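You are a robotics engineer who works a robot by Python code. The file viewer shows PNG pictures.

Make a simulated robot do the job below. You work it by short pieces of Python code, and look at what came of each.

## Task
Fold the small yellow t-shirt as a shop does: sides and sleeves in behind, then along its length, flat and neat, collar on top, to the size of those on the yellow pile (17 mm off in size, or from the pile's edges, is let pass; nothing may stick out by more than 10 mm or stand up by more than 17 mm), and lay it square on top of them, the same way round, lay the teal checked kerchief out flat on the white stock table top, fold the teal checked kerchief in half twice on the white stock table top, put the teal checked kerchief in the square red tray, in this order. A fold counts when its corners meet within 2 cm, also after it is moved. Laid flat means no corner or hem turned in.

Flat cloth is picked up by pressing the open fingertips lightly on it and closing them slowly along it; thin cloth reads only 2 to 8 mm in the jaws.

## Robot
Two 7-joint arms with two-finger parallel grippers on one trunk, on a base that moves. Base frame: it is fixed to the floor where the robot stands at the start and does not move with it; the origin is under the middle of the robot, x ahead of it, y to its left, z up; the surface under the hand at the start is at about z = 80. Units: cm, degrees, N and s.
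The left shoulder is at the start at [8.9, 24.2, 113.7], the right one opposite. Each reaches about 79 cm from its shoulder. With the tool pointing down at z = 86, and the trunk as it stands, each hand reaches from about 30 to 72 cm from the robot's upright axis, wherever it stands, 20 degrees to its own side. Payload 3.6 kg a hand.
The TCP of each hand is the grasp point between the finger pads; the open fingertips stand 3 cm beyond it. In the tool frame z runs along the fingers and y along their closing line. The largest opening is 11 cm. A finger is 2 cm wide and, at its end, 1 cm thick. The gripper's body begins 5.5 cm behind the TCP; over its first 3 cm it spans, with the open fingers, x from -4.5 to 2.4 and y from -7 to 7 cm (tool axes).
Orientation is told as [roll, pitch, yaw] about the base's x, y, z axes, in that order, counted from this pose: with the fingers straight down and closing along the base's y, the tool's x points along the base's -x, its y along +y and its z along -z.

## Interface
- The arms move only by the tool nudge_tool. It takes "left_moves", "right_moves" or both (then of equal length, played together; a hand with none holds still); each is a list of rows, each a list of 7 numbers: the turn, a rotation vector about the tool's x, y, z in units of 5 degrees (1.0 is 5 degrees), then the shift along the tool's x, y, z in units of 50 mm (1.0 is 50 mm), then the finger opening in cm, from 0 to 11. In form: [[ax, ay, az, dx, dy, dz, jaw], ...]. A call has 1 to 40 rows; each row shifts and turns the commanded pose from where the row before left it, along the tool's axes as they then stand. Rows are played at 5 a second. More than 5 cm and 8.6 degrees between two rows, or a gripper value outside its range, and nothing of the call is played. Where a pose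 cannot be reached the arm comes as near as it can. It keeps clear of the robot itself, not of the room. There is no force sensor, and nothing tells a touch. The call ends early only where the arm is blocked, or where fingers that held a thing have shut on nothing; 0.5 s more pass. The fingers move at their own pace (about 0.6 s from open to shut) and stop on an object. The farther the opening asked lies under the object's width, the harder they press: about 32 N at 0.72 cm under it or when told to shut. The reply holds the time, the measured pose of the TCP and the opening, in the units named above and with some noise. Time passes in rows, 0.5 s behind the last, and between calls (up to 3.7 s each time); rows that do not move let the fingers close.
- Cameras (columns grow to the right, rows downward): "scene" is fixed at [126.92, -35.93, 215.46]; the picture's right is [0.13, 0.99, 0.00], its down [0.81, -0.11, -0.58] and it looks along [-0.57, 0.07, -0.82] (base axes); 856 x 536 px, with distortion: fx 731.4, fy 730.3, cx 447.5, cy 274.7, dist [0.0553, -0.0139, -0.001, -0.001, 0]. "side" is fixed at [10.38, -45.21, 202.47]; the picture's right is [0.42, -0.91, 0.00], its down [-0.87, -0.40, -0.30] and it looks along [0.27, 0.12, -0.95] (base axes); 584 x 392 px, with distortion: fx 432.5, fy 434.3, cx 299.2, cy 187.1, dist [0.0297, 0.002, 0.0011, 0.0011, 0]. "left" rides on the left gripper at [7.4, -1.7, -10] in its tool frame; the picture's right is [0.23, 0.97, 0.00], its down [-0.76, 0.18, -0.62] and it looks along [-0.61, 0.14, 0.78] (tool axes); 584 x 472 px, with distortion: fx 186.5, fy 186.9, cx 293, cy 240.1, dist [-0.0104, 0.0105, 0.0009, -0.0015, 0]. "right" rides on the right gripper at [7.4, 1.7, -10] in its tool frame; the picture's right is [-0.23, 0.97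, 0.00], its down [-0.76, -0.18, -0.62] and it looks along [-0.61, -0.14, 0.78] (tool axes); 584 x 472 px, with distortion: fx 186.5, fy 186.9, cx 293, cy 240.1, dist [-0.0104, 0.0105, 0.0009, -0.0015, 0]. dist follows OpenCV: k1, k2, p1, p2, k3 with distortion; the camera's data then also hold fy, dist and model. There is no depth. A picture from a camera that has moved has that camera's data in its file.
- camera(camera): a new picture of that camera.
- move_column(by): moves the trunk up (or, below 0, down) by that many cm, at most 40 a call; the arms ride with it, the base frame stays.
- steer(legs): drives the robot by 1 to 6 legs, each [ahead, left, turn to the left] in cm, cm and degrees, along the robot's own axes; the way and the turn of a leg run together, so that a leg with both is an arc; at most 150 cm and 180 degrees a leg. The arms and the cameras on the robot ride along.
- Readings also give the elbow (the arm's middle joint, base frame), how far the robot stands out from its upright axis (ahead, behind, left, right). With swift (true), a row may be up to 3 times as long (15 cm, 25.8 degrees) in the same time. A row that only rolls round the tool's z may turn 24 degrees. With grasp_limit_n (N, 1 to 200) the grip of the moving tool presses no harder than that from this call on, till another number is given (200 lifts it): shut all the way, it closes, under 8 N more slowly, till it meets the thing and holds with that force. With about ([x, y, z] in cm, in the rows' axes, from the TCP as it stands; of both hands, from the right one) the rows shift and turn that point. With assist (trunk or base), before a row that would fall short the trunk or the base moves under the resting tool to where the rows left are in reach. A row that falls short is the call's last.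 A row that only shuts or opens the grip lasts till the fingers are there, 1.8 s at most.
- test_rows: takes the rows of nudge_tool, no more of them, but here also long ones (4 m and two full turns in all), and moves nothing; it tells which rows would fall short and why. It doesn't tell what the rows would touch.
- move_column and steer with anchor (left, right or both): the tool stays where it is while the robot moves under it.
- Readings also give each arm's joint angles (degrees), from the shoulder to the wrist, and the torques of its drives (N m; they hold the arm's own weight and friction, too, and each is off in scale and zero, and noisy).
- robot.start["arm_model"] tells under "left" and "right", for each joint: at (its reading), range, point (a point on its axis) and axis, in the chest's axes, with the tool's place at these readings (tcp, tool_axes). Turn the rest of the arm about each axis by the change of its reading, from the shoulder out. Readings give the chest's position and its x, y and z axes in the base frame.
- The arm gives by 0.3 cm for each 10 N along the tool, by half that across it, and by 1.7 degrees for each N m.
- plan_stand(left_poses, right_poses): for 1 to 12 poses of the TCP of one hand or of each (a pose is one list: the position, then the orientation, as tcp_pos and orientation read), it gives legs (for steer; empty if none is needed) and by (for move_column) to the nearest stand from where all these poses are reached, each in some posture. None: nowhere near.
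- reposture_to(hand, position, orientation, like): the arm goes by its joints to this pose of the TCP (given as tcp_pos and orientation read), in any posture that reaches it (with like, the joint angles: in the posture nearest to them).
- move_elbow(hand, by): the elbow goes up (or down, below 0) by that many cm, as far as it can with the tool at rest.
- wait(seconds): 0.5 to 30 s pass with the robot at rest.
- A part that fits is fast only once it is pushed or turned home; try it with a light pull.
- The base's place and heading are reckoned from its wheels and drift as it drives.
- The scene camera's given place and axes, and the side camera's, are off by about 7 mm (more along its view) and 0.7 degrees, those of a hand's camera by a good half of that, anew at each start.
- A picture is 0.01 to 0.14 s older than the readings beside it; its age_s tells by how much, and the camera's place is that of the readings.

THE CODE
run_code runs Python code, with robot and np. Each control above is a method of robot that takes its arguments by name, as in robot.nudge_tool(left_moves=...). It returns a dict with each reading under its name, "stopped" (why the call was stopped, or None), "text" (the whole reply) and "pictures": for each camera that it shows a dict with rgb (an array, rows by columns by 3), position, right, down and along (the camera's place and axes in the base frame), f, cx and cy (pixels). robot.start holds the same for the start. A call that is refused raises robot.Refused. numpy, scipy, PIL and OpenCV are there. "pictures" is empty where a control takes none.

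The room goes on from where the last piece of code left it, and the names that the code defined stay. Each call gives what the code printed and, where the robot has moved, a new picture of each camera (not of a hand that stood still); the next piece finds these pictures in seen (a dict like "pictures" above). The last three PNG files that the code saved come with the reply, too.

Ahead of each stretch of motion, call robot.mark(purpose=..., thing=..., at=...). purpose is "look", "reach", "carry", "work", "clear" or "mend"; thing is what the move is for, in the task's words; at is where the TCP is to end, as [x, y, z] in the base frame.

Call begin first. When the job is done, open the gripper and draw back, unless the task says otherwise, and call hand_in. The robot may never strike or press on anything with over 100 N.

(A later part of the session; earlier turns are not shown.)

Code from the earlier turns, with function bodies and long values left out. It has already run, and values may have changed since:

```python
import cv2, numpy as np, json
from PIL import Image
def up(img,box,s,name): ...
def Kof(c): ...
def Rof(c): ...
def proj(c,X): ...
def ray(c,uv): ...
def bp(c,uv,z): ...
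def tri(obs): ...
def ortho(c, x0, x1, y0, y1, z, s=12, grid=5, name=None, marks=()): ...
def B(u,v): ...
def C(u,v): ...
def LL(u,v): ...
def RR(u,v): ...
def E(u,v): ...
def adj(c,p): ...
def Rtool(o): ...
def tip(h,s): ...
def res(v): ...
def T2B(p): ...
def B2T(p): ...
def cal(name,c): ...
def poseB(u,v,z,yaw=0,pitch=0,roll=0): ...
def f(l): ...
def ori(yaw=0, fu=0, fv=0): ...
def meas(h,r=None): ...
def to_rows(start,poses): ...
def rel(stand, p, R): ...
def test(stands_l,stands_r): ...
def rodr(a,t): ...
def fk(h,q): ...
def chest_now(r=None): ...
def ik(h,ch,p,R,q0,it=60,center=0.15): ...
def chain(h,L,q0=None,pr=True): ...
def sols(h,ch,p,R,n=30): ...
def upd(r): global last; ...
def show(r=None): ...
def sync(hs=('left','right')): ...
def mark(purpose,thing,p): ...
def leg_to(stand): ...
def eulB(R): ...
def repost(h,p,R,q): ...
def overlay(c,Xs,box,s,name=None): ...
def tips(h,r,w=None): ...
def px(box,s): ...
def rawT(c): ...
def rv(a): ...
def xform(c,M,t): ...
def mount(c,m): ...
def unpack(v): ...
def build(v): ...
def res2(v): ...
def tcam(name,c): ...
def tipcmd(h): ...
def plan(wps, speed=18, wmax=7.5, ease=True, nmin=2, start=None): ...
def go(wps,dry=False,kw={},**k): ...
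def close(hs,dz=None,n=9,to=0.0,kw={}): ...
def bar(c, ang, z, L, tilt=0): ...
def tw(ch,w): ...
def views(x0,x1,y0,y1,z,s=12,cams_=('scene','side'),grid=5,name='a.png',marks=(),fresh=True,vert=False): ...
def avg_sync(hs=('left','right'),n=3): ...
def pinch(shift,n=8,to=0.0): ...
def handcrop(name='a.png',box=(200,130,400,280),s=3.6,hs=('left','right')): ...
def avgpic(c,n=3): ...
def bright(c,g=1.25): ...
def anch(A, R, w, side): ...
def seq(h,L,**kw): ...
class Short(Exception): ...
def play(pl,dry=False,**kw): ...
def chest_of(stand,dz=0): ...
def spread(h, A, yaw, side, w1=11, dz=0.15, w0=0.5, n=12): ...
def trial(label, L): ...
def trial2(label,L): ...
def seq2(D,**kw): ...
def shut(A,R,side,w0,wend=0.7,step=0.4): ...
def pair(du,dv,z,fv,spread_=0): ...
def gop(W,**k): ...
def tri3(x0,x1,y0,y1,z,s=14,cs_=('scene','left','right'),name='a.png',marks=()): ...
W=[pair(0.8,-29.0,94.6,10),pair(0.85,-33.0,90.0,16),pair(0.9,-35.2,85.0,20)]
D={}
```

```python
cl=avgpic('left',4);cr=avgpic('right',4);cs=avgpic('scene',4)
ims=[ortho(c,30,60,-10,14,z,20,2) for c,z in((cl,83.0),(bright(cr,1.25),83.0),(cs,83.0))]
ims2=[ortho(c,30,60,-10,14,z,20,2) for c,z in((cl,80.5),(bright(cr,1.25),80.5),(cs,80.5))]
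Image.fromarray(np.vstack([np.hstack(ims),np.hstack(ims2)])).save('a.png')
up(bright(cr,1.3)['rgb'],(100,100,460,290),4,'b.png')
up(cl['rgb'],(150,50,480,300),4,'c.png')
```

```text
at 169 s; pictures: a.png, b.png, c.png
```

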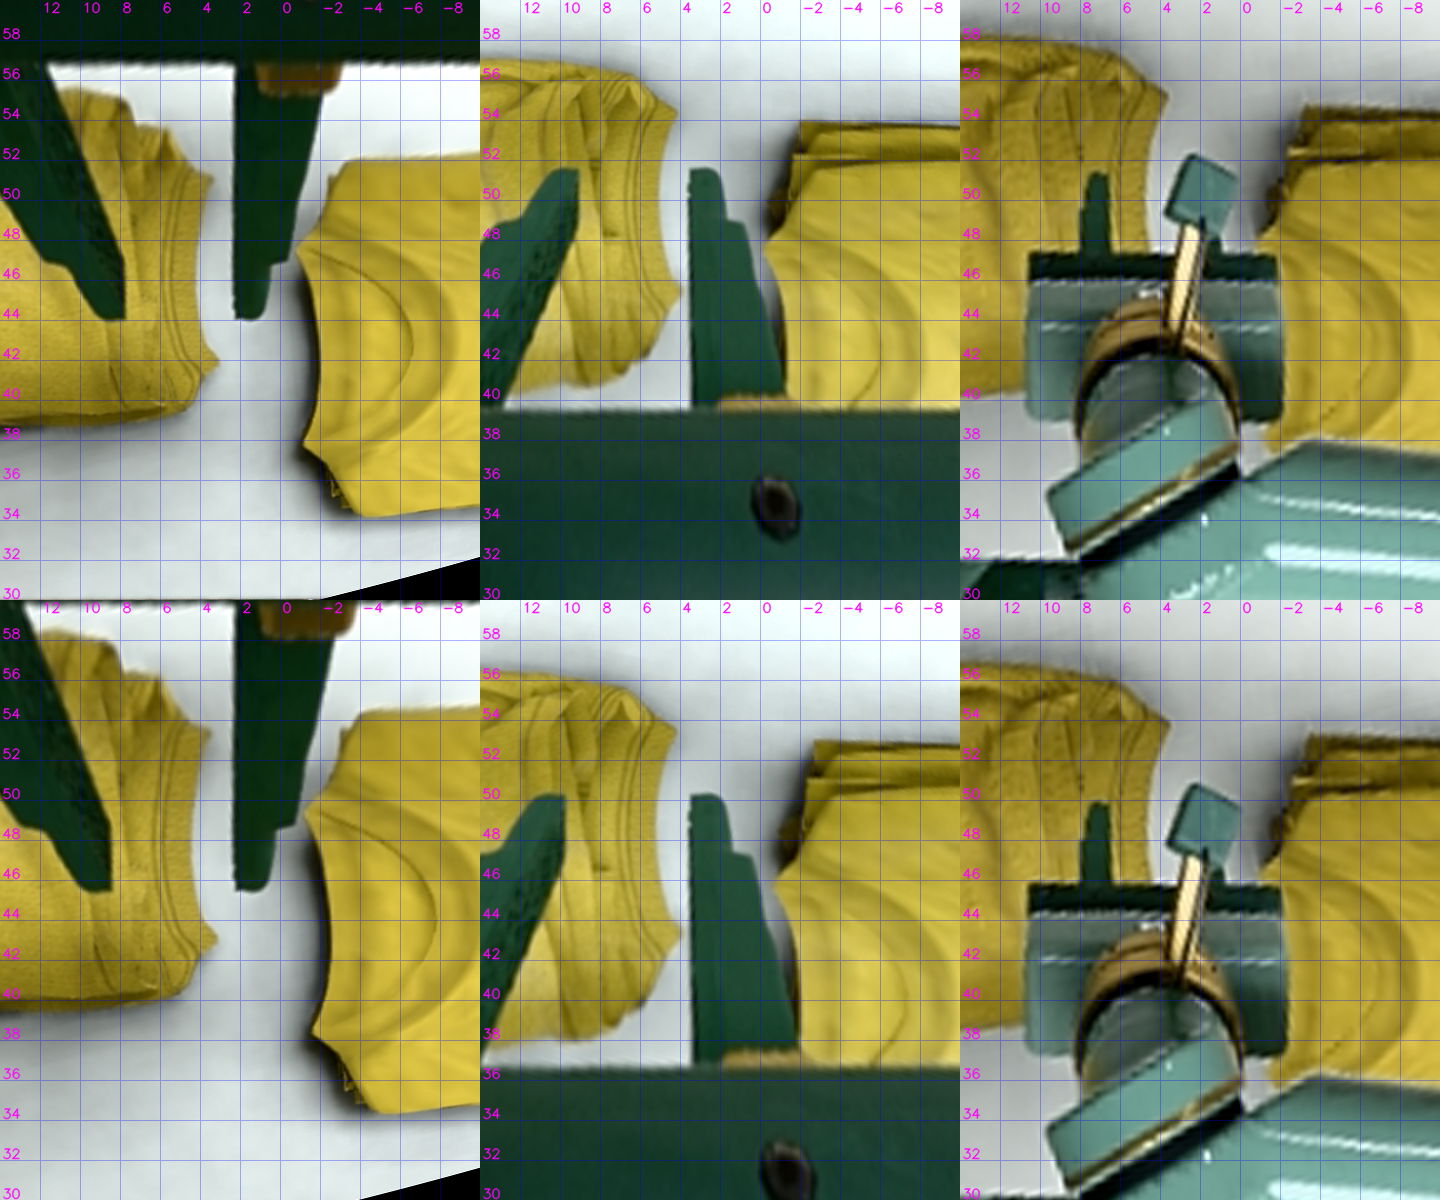

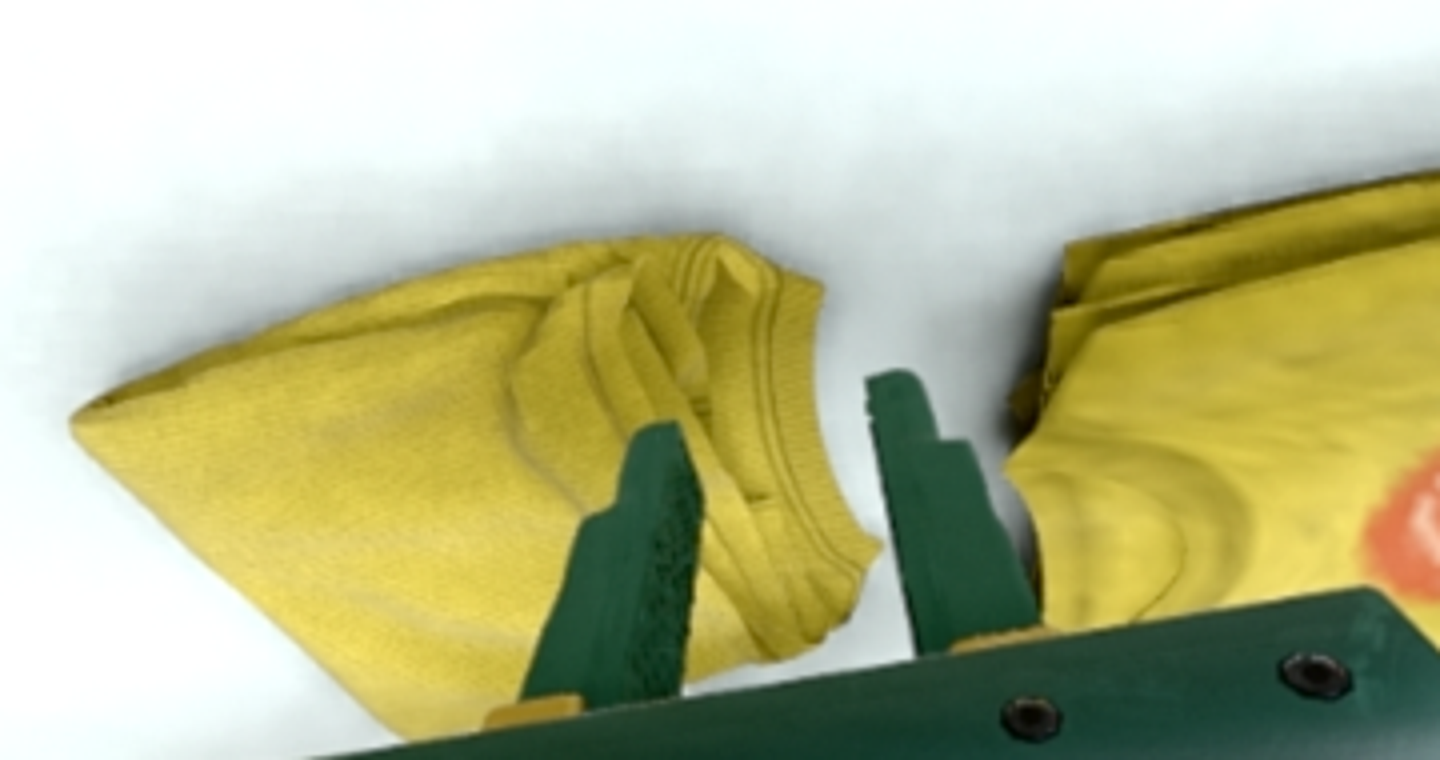

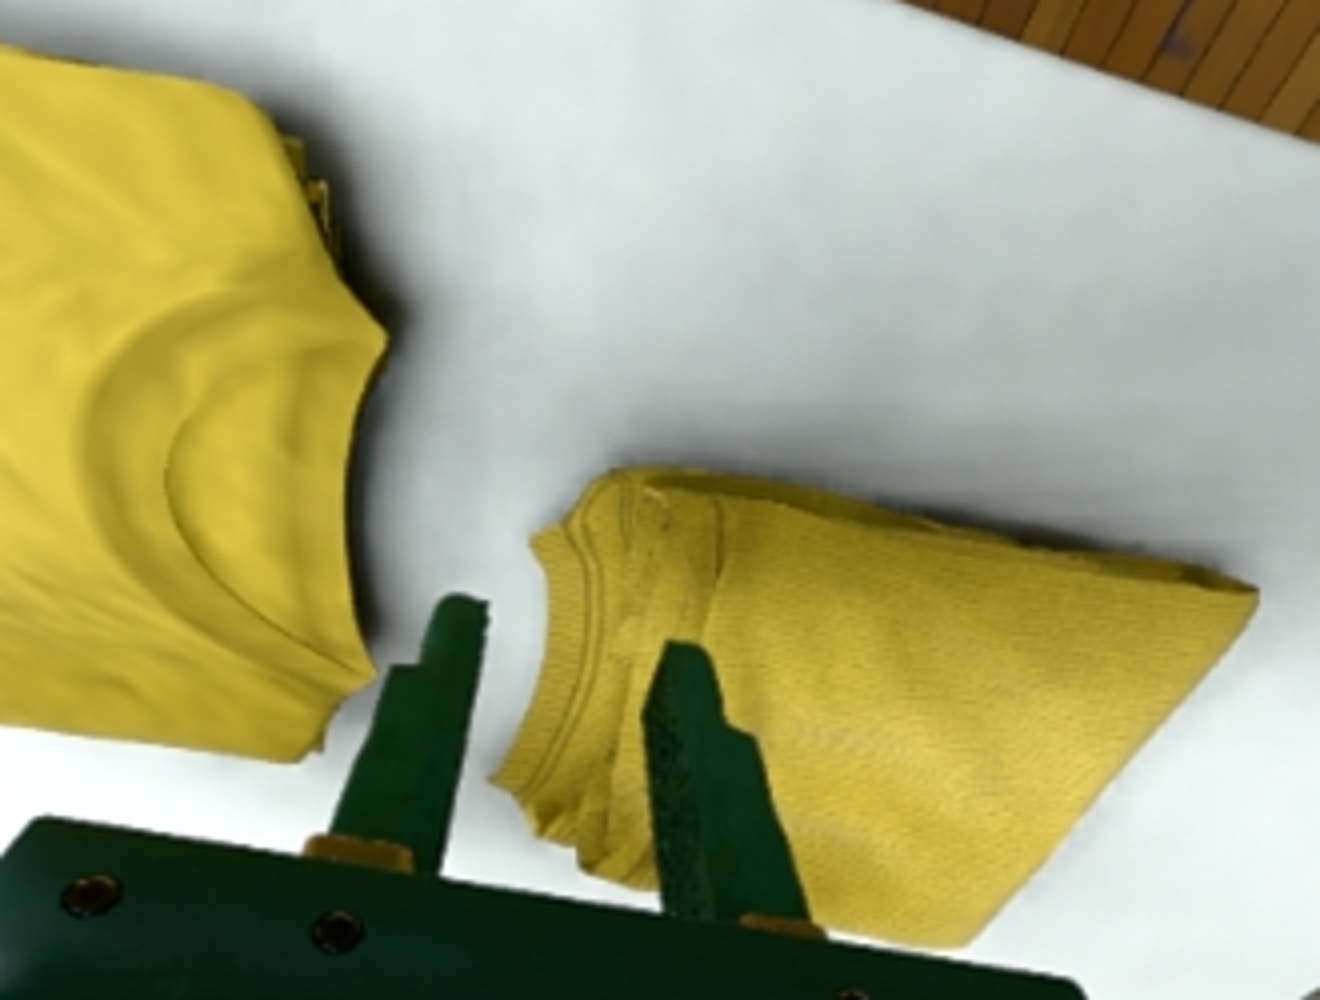

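```python
cd=avgpic('side',6);cs=avgpic('scene',6)
a=ortho(cs,30,60,-28,30,82.5,24,2)
b=ortho(cs,30,60,-28,30,81.0,24,2)
Image.fromarray(np.vstack([a,b])).save('a.png')
a=ortho(cl,30,60,-28,30,82.5,24,2);b=ortho(bright(cr,1.2),30,60,-28,30,82.5,24,2)
Image.fromarray(np.vstack([a,b])).save('b.png')
for n,c in(('scene',cs),('side',cd),('l',cl),('r',cr)): print(n,np.round(c['position'],1) if 'position' in c else c.keys())
```

```text
scene [129.9   9.2 214.2]
side [ 25.7 -38.4 202.3]
l [ 32.9   2.4 102.6]
r [ 61.6   3.8 102.3]
at 169 s; pictures: a.png, b.png
```

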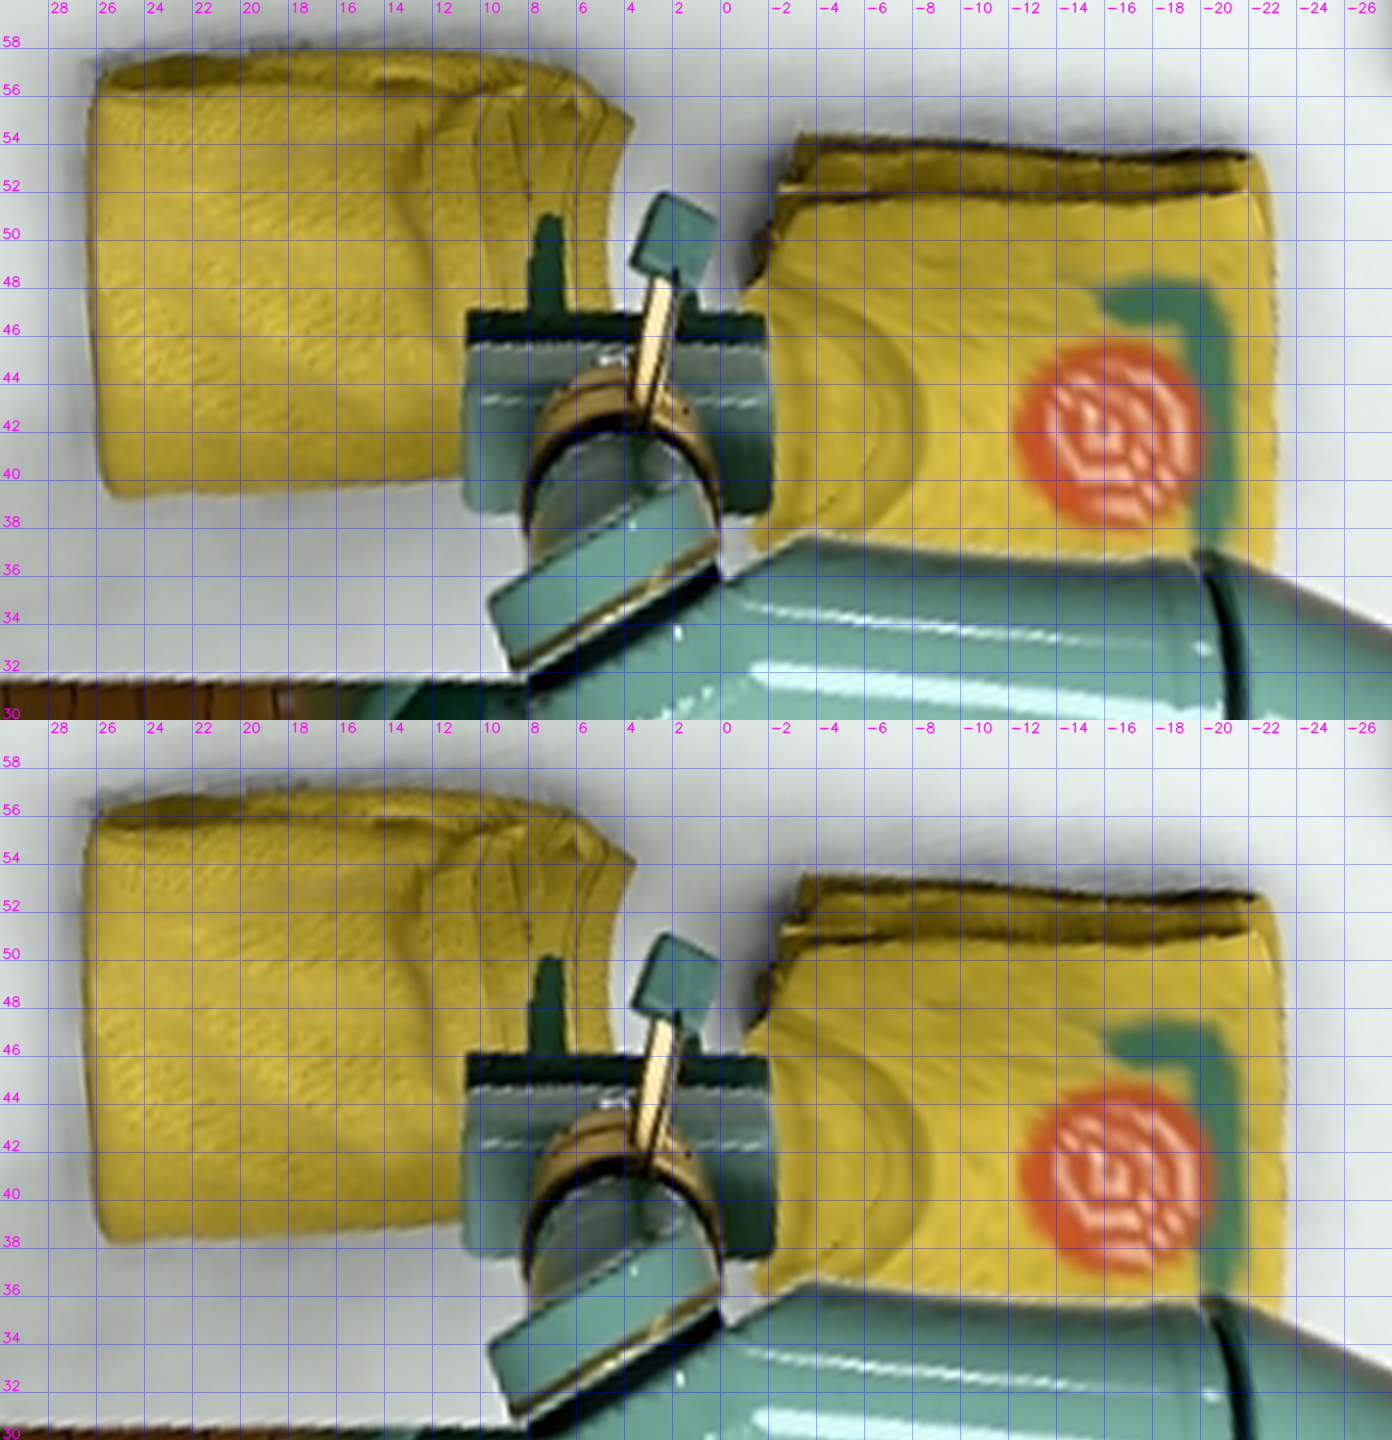

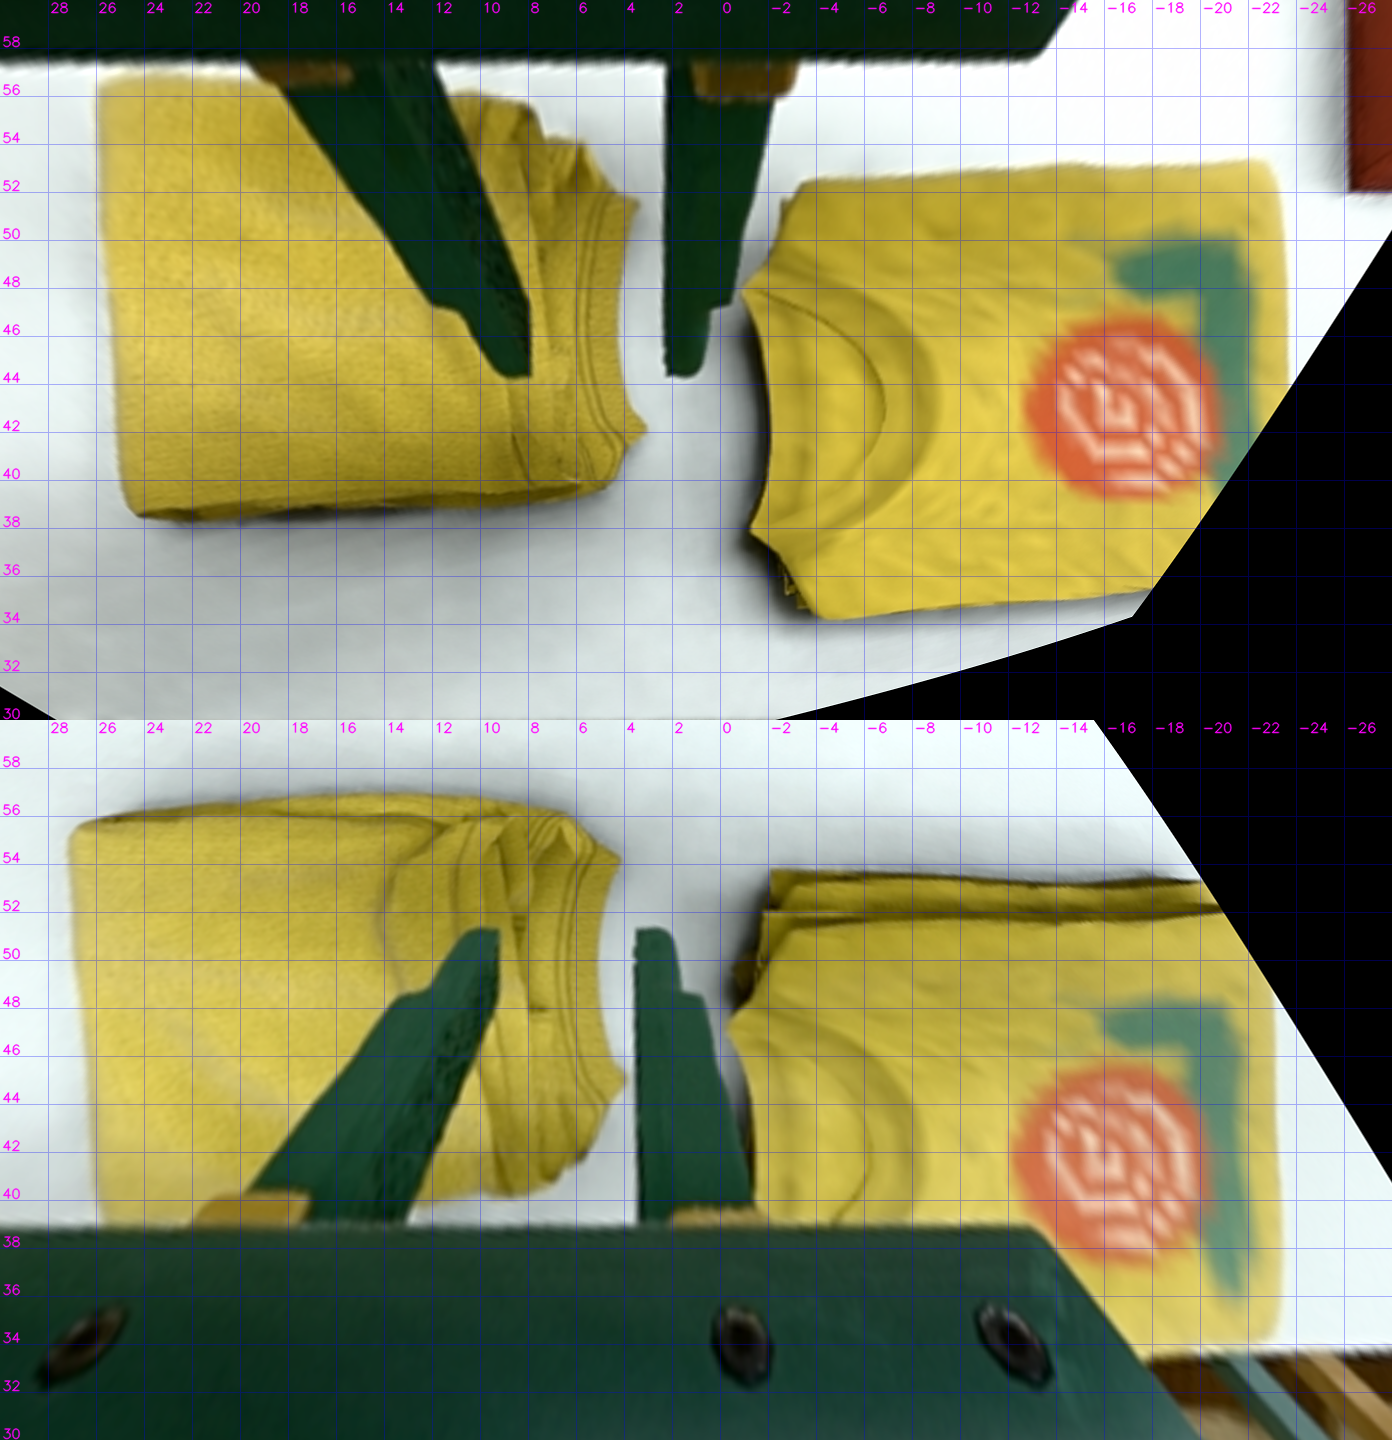

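```python
cl=avgpic('left',8);cr=avgpic('right',8)
crc=dict(cr);crc['position']=cr['position']+np.array([0.4,-0.8,-0.1])
print(tri([(cl,(311.3,172.5)),(crc,(293.8,263.8))]))
print(tri([(cl,(294.5,266.3)),(crc,(258.8,165.5))]))
print('tips',tri([(cl,(150+531/4,50+541/4)),(crc,(100+882/4,100+545/4))]),tri([(cl,(150+489/4,50+781/4)),(crc,(100+823/4,100+287/4))]))
def hp(im,s=6):
    g=im.astype(np.float32).mean(2);return np.clip(128+ (g-cv2.GaussianBlur(g,(0,0),s))/(cv2.GaussianBlur(g,(0,0),s)+10)*900,0,255).astype(np.uint8)
rows=[]
for z in(81.0,82.0):
    a=ortho(cl,37,59,2,16,z,32,0);b=ortho(crc,37,59,2,16,z,32,0)
    rows+= [hp(a,16),hp(b,16)]
im=np.dstack([np.hstack(rows)]*3).copy()
for k in range(4):
    for v in range(2,17,2): cv2.putText(im,str(v),(k*448+int((16-v)*32)-5,14),0,.45,(255,0,255),1);cv2.line(im,(k*448+int((16-v)*32),16),(k*448+int((16-v)*32),26),(255,0,255),1)
for u in range(38,59,2): cv2.putText(im,str(u),(0,int((59-u)*32)+5),0,.45,(255,0,255),1)
Image.fromarray(im).save('a.png')
```

```text
(array([40.34533386,  7.02243416, 81.83877566]), [array([8.2, 3.1]), array([ 6. , -1.7])])
(array([56.1406998 ,  8.01512406, 81.80344079]), [array([0.4, 0.1]), array([ 0.7, -0.3])])
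tips (array([43.313994  ,  3.15733776, 80.02677298]), [array([-0.8, -0.2]), array([-0.6,  0.1])]) (array([53.70198104,  3.4768158 , 80.28182379]), [array([-0.8, -0.2]), array([-1.1,  0.3])])
at 169 s; pictures: a.png
```

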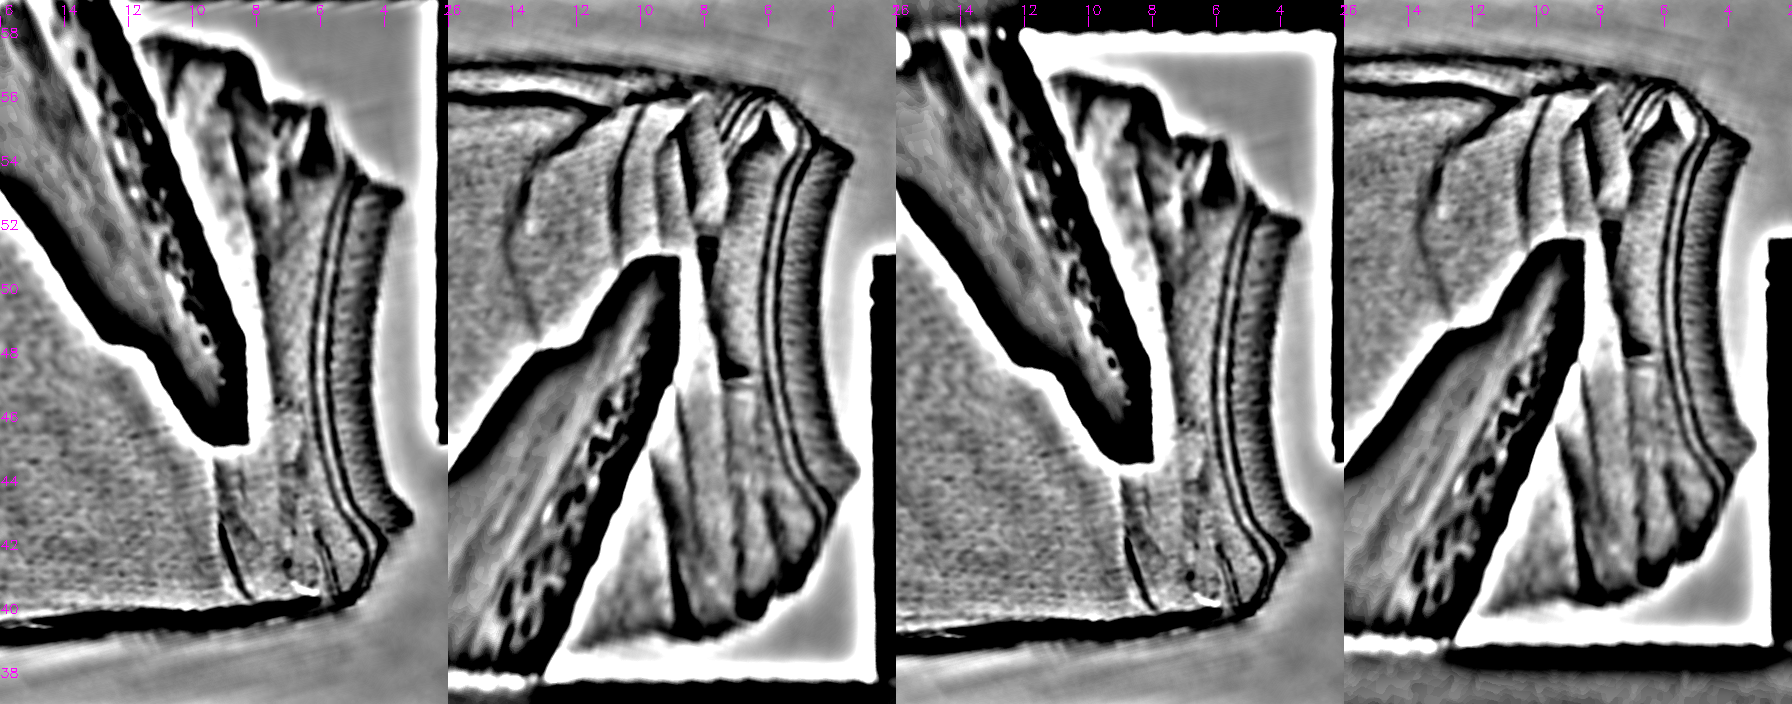

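```python
mark('mend','small yellow t-shirt',[41.3,7.3,84.2])
RL=ori(0,2,0);RR=ori(180,-2,0)
AL=np.array([41.4,9.0,81.15]);AR=np.array([54.2,11.0,81.3])
wl,wr=3.5,3.9
a=anch(AL,RL,wl,+1);b=anch(AR,RR,wr,-1)
upz=lambda a,d,dv=0:(a[0]+[0,dv,d],a[1],a[2])
go({'left':[upz(a,3.5),a],'right':[upz(b,3.5),b]},speed=10);show()
handcrop('b.png',box=(200,130,400,280),s=3.6)
```

```text
left tcp [41.21  7.19 84.22] tip [41.32  7.21 81.22] d [-0.09 -0.06  0.07] dR [ 0.2 -0.2  0.1] w 3.5 q [105.4, -4.2, -106.4, 93.9, 114.6, -86.9, 105.9] tq [13.0, 0.87, 7.92, -0.05, -0.09, -0.02, -0.04]
right tcp [54.31  9.04 84.38] tip [54.21  9.05 81.38] d [ 0.   -0.01  0.08] dR [ 0.2 -0.1 -0.1] w 3.83 q [87.1, 26.0, -81.1, 88.9, 114.2, -111.9, -64.0] tq [14.95, -0.24, 6.66, 0.95, 0.0, 0.01, 0.01]
stand [-0.6  2.9] 17.7 chest [  7.3   5.6 111.3] t 170.6
at 171 s; pictures: scene, right, left, side, b.png
```

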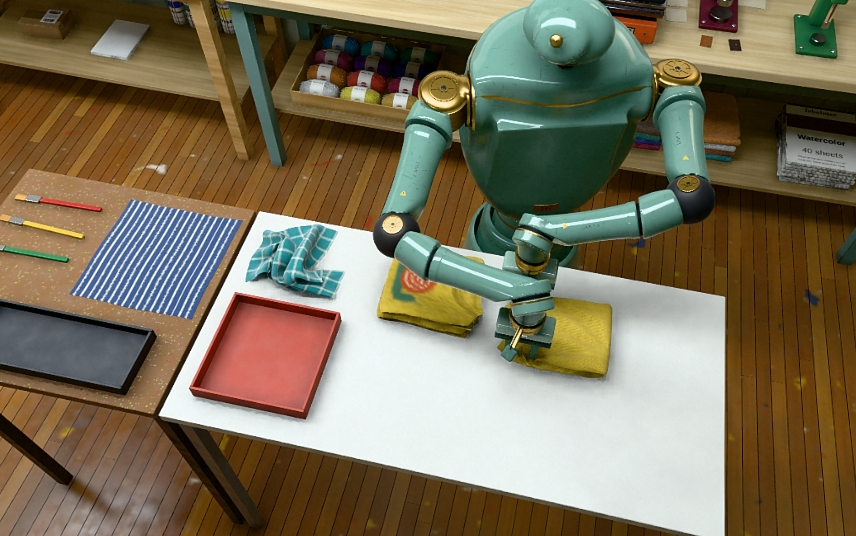

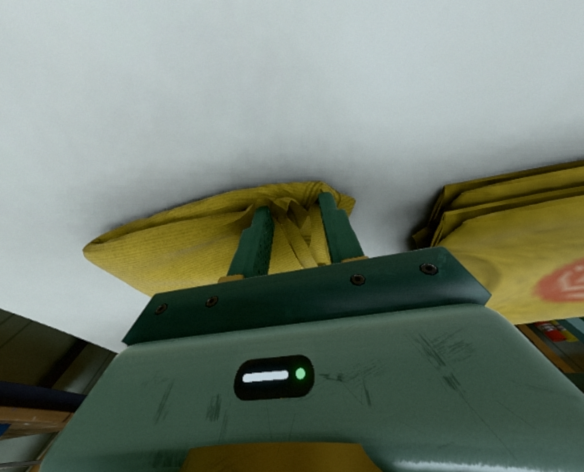

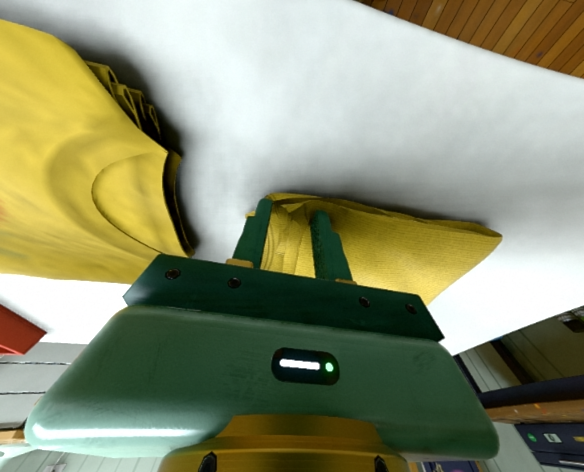

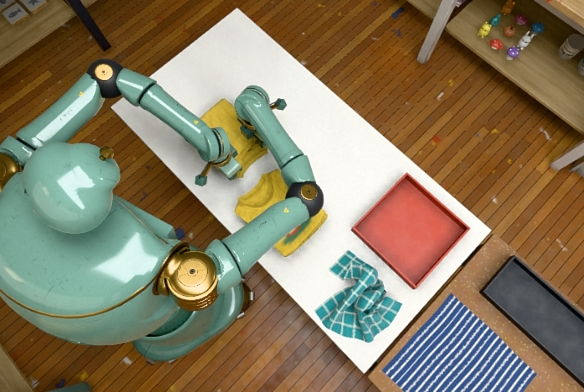

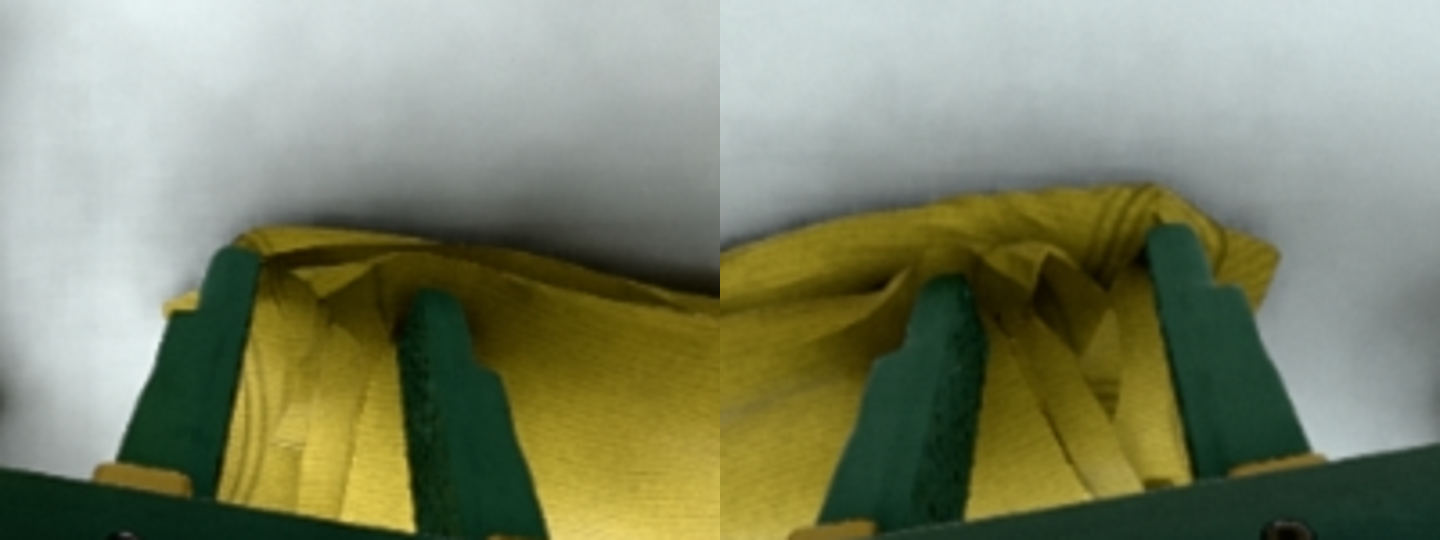

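```python
mark('mend','small yellow t-shirt',[41.3,8.8,87])
D={}
for h,yaw,fu,A,side,w0 in(('left',0,2,AL,+1,wl),('right',180,-2,AR,-1,wr)):
    ws=np.linspace(w0-0.3,1.0,6);L=[]
    for w,fv in zip(ws,(-4,-6,-6,-6,-5,-3)): L.append(anch(A,ori(yaw,fu,fv),w,side))
    L.append(anch(A,ori(yaw,fu,0),0.5,side)[:2]+(0,))
    D[h]=L
seq2(D);show()
tl=tipcmd('left');tr=tipcmd('right')
go({'left':[(tl+[0,0,2.5],)],'right':[(tr+[0,0,2.5],)]},speed=6);show()
handcrop('b.png',box=(170,130,410,280),s=3)
```

```text
left tcp [41.26  8.73 84.18] tip [41.37  8.73 81.18] d [-0.03 -0.02  0.03] dR [-0.   0.   0.1] w 0.2 q [105.5, -1.5, -106.6, 95.8, 114.2, -86.5, 105.0] tq [13.52, 1.18, 7.78, -0.34, 0.01, -0.1, -0.1]
right tcp [54.32 10.76 84.39] tip [54.21 10.75 81.39] d [0.01 0.01 0.09] dR [-0.1  0.   0. ] w 0.26 q [87.5, 22.8, -81.4, 85.8, 114.3, -112.2, -63.8] tq [15.13, -0.13, 6.7, 1.04, 0.02, 0.1, 0.05]
stand [-0.6  2.9] 17.7 chest [  7.3   5.6 111.3] t 172.5
left tcp [41.26  8.69 86.67] tip [41.36  8.69 83.67] d [-0.04 -0.06  0.02] dR [-0.   0.   0.1] w 0.2 q [108.7, -1.1, -105.0, 96.9, 117.9, -88.1, 105.4] tq [12.36, 1.93, 7.77, -1.16, 0.02, -0.01, -0.08]
right tcp [54.37 10.75 86.83] tip [54.27 10.76 83.83] d [0.07 0.   0.03] dR [ 0.1 -0.1 -0. ] w 0.26 q [90.5, 23.2, -81.3, 86.9, 118.0, -114.2, -62.0] tq [16.61, -0.75, 6.86, 0.78, 0.0, -0.08, 0.1]
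stand [-0.6  2.9] 17.7 chest [  7.3   5.6 111.3] t 173.9
at 174 s; pictures: scene, right, left, side, b.png
```

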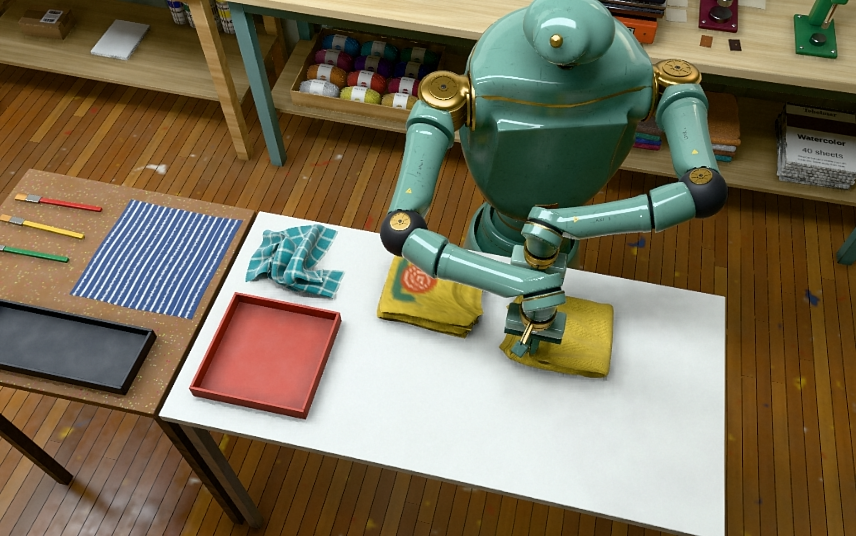

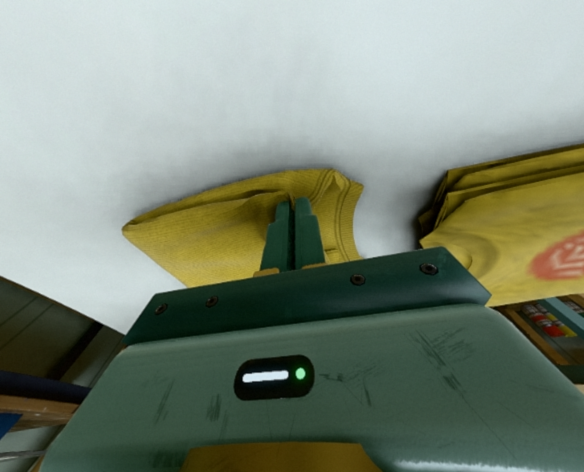

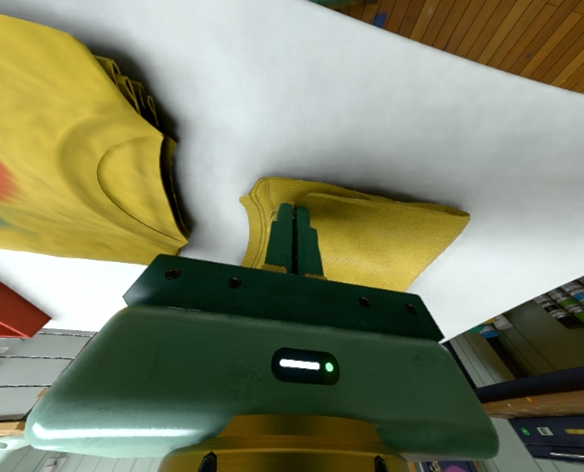

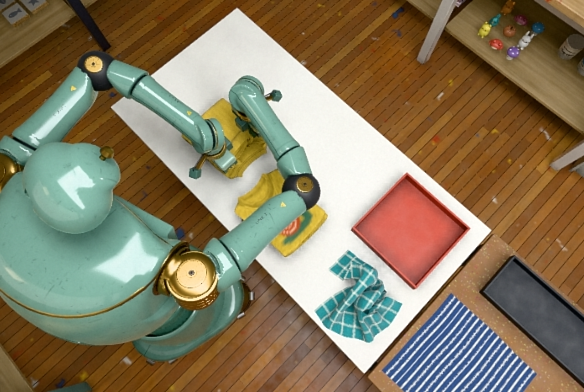

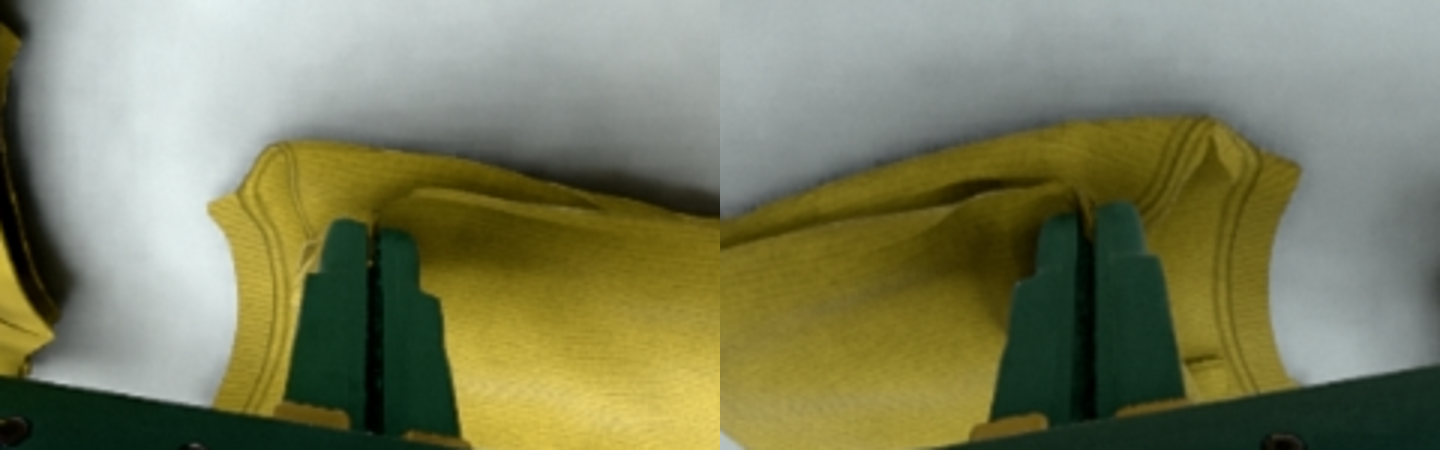

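```python
def lens(name='a.png',v0=0,v1=30,u0=35,u1=60,zs=(81.5,80.1,80.1)):
    global cl,cr,crc,cs
    cl=avgpic('left',3);cr=avgpic('right',3);cs=avgpic('scene',4)
    crc=dict(cr);crc['position']=cr['position']+np.array([0.4,-0.8,-0.1])
    Image.fromarray(np.hstack([ortho(c,u0,u1,v0,v1,z,17,2) for c,z in zip((cs,cl,bright(crc,1.2)),zs)])).save(name)
lens()
handcrop('b.png',box=(230,170,350,280),s=6)
```

```text
at 174 s; pictures: a.png, b.png
```

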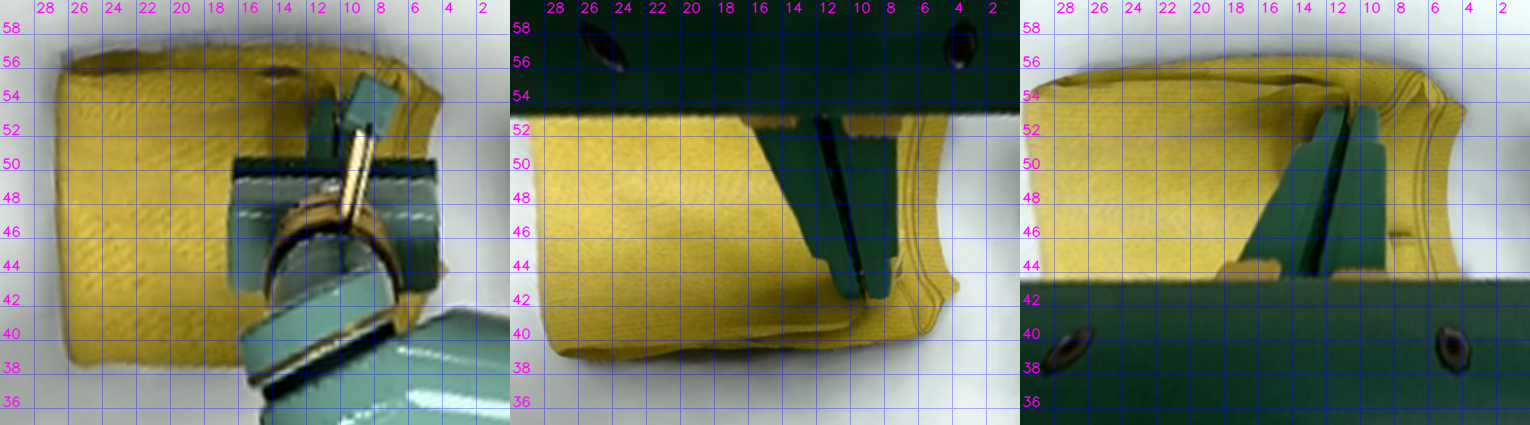

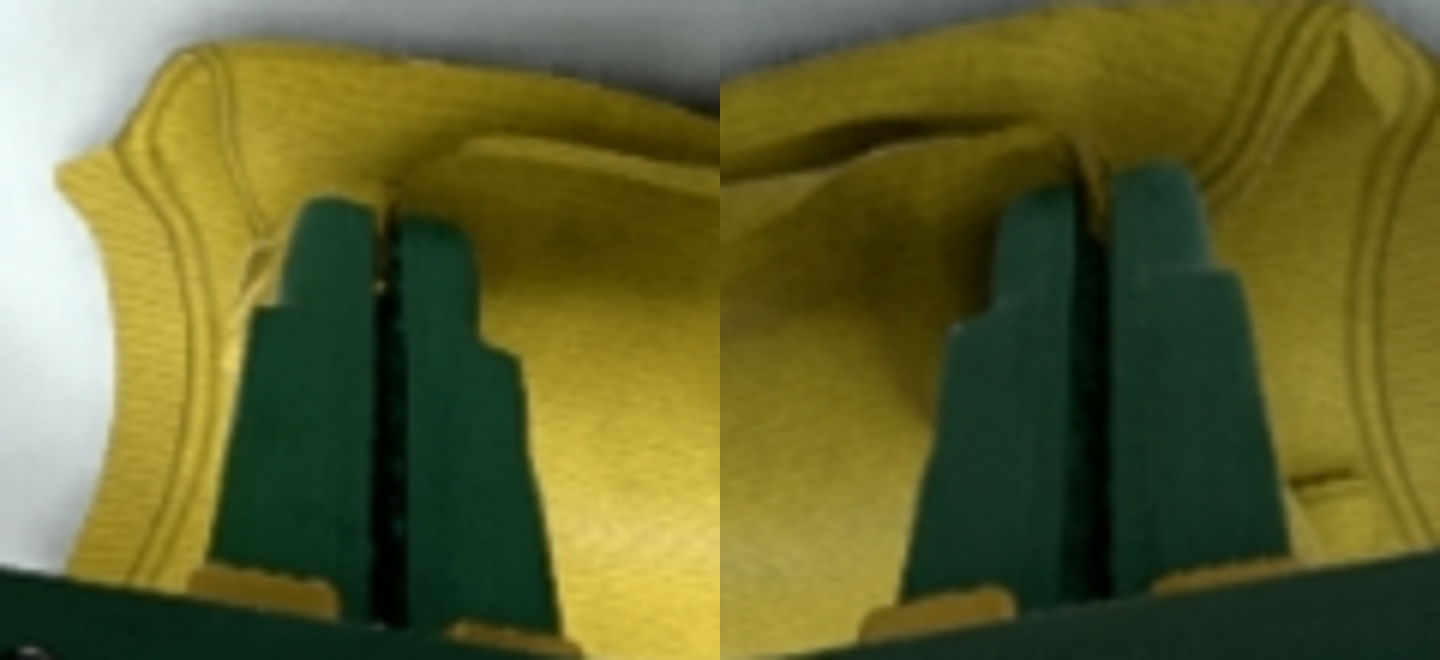

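```python
mark('work','small yellow t-shirt',[41.3,6,90])
go({'left':[([41.4,8.5,87.5],ori(0,2,6)),([41.4,7.1,87.6],ori(0,2,14))],'right':[([54.3,10.3,87.6],ori(180,-2,6)),([54.3,8.7,87.7],ori(180,-2,14))]},speed=7);show()
lens()
handcrop('b.png',box=(130,120,450,290),s=2.25)
```

```text
left tcp [41.26  6.35 90.53] tip [41.37  7.08 87.62] d [-0.04 -0.02  0.02] dR [-0.  -0.2 -0.2] w 0.2 q [118.7, -14.4, -107.7, 87.1, 133.2, -100.1, 110.2] tq [11.86, 3.41, 7.15, -2.24, -0.08, -0.13, -0.13]
right tcp [54.41  7.93 90.71] tip [54.31  8.65 87.8 ] d [ 0.01 -0.04  0.1 ] dR [-0.1  0.  -0. ] w 0.26 q [87.2, 35.2, -71.8, 98.6, 116.9, -105.9, -68.1] tq [15.54, -0.31, 7.1, 0.53, 0.17, 0.06, 0.07]
stand [-0.6  2.9] 17.7 chest [  7.3   5.6 111.3] t 175.7
at 178 s; pictures: scene, right, left, side, a.png, b.png
```

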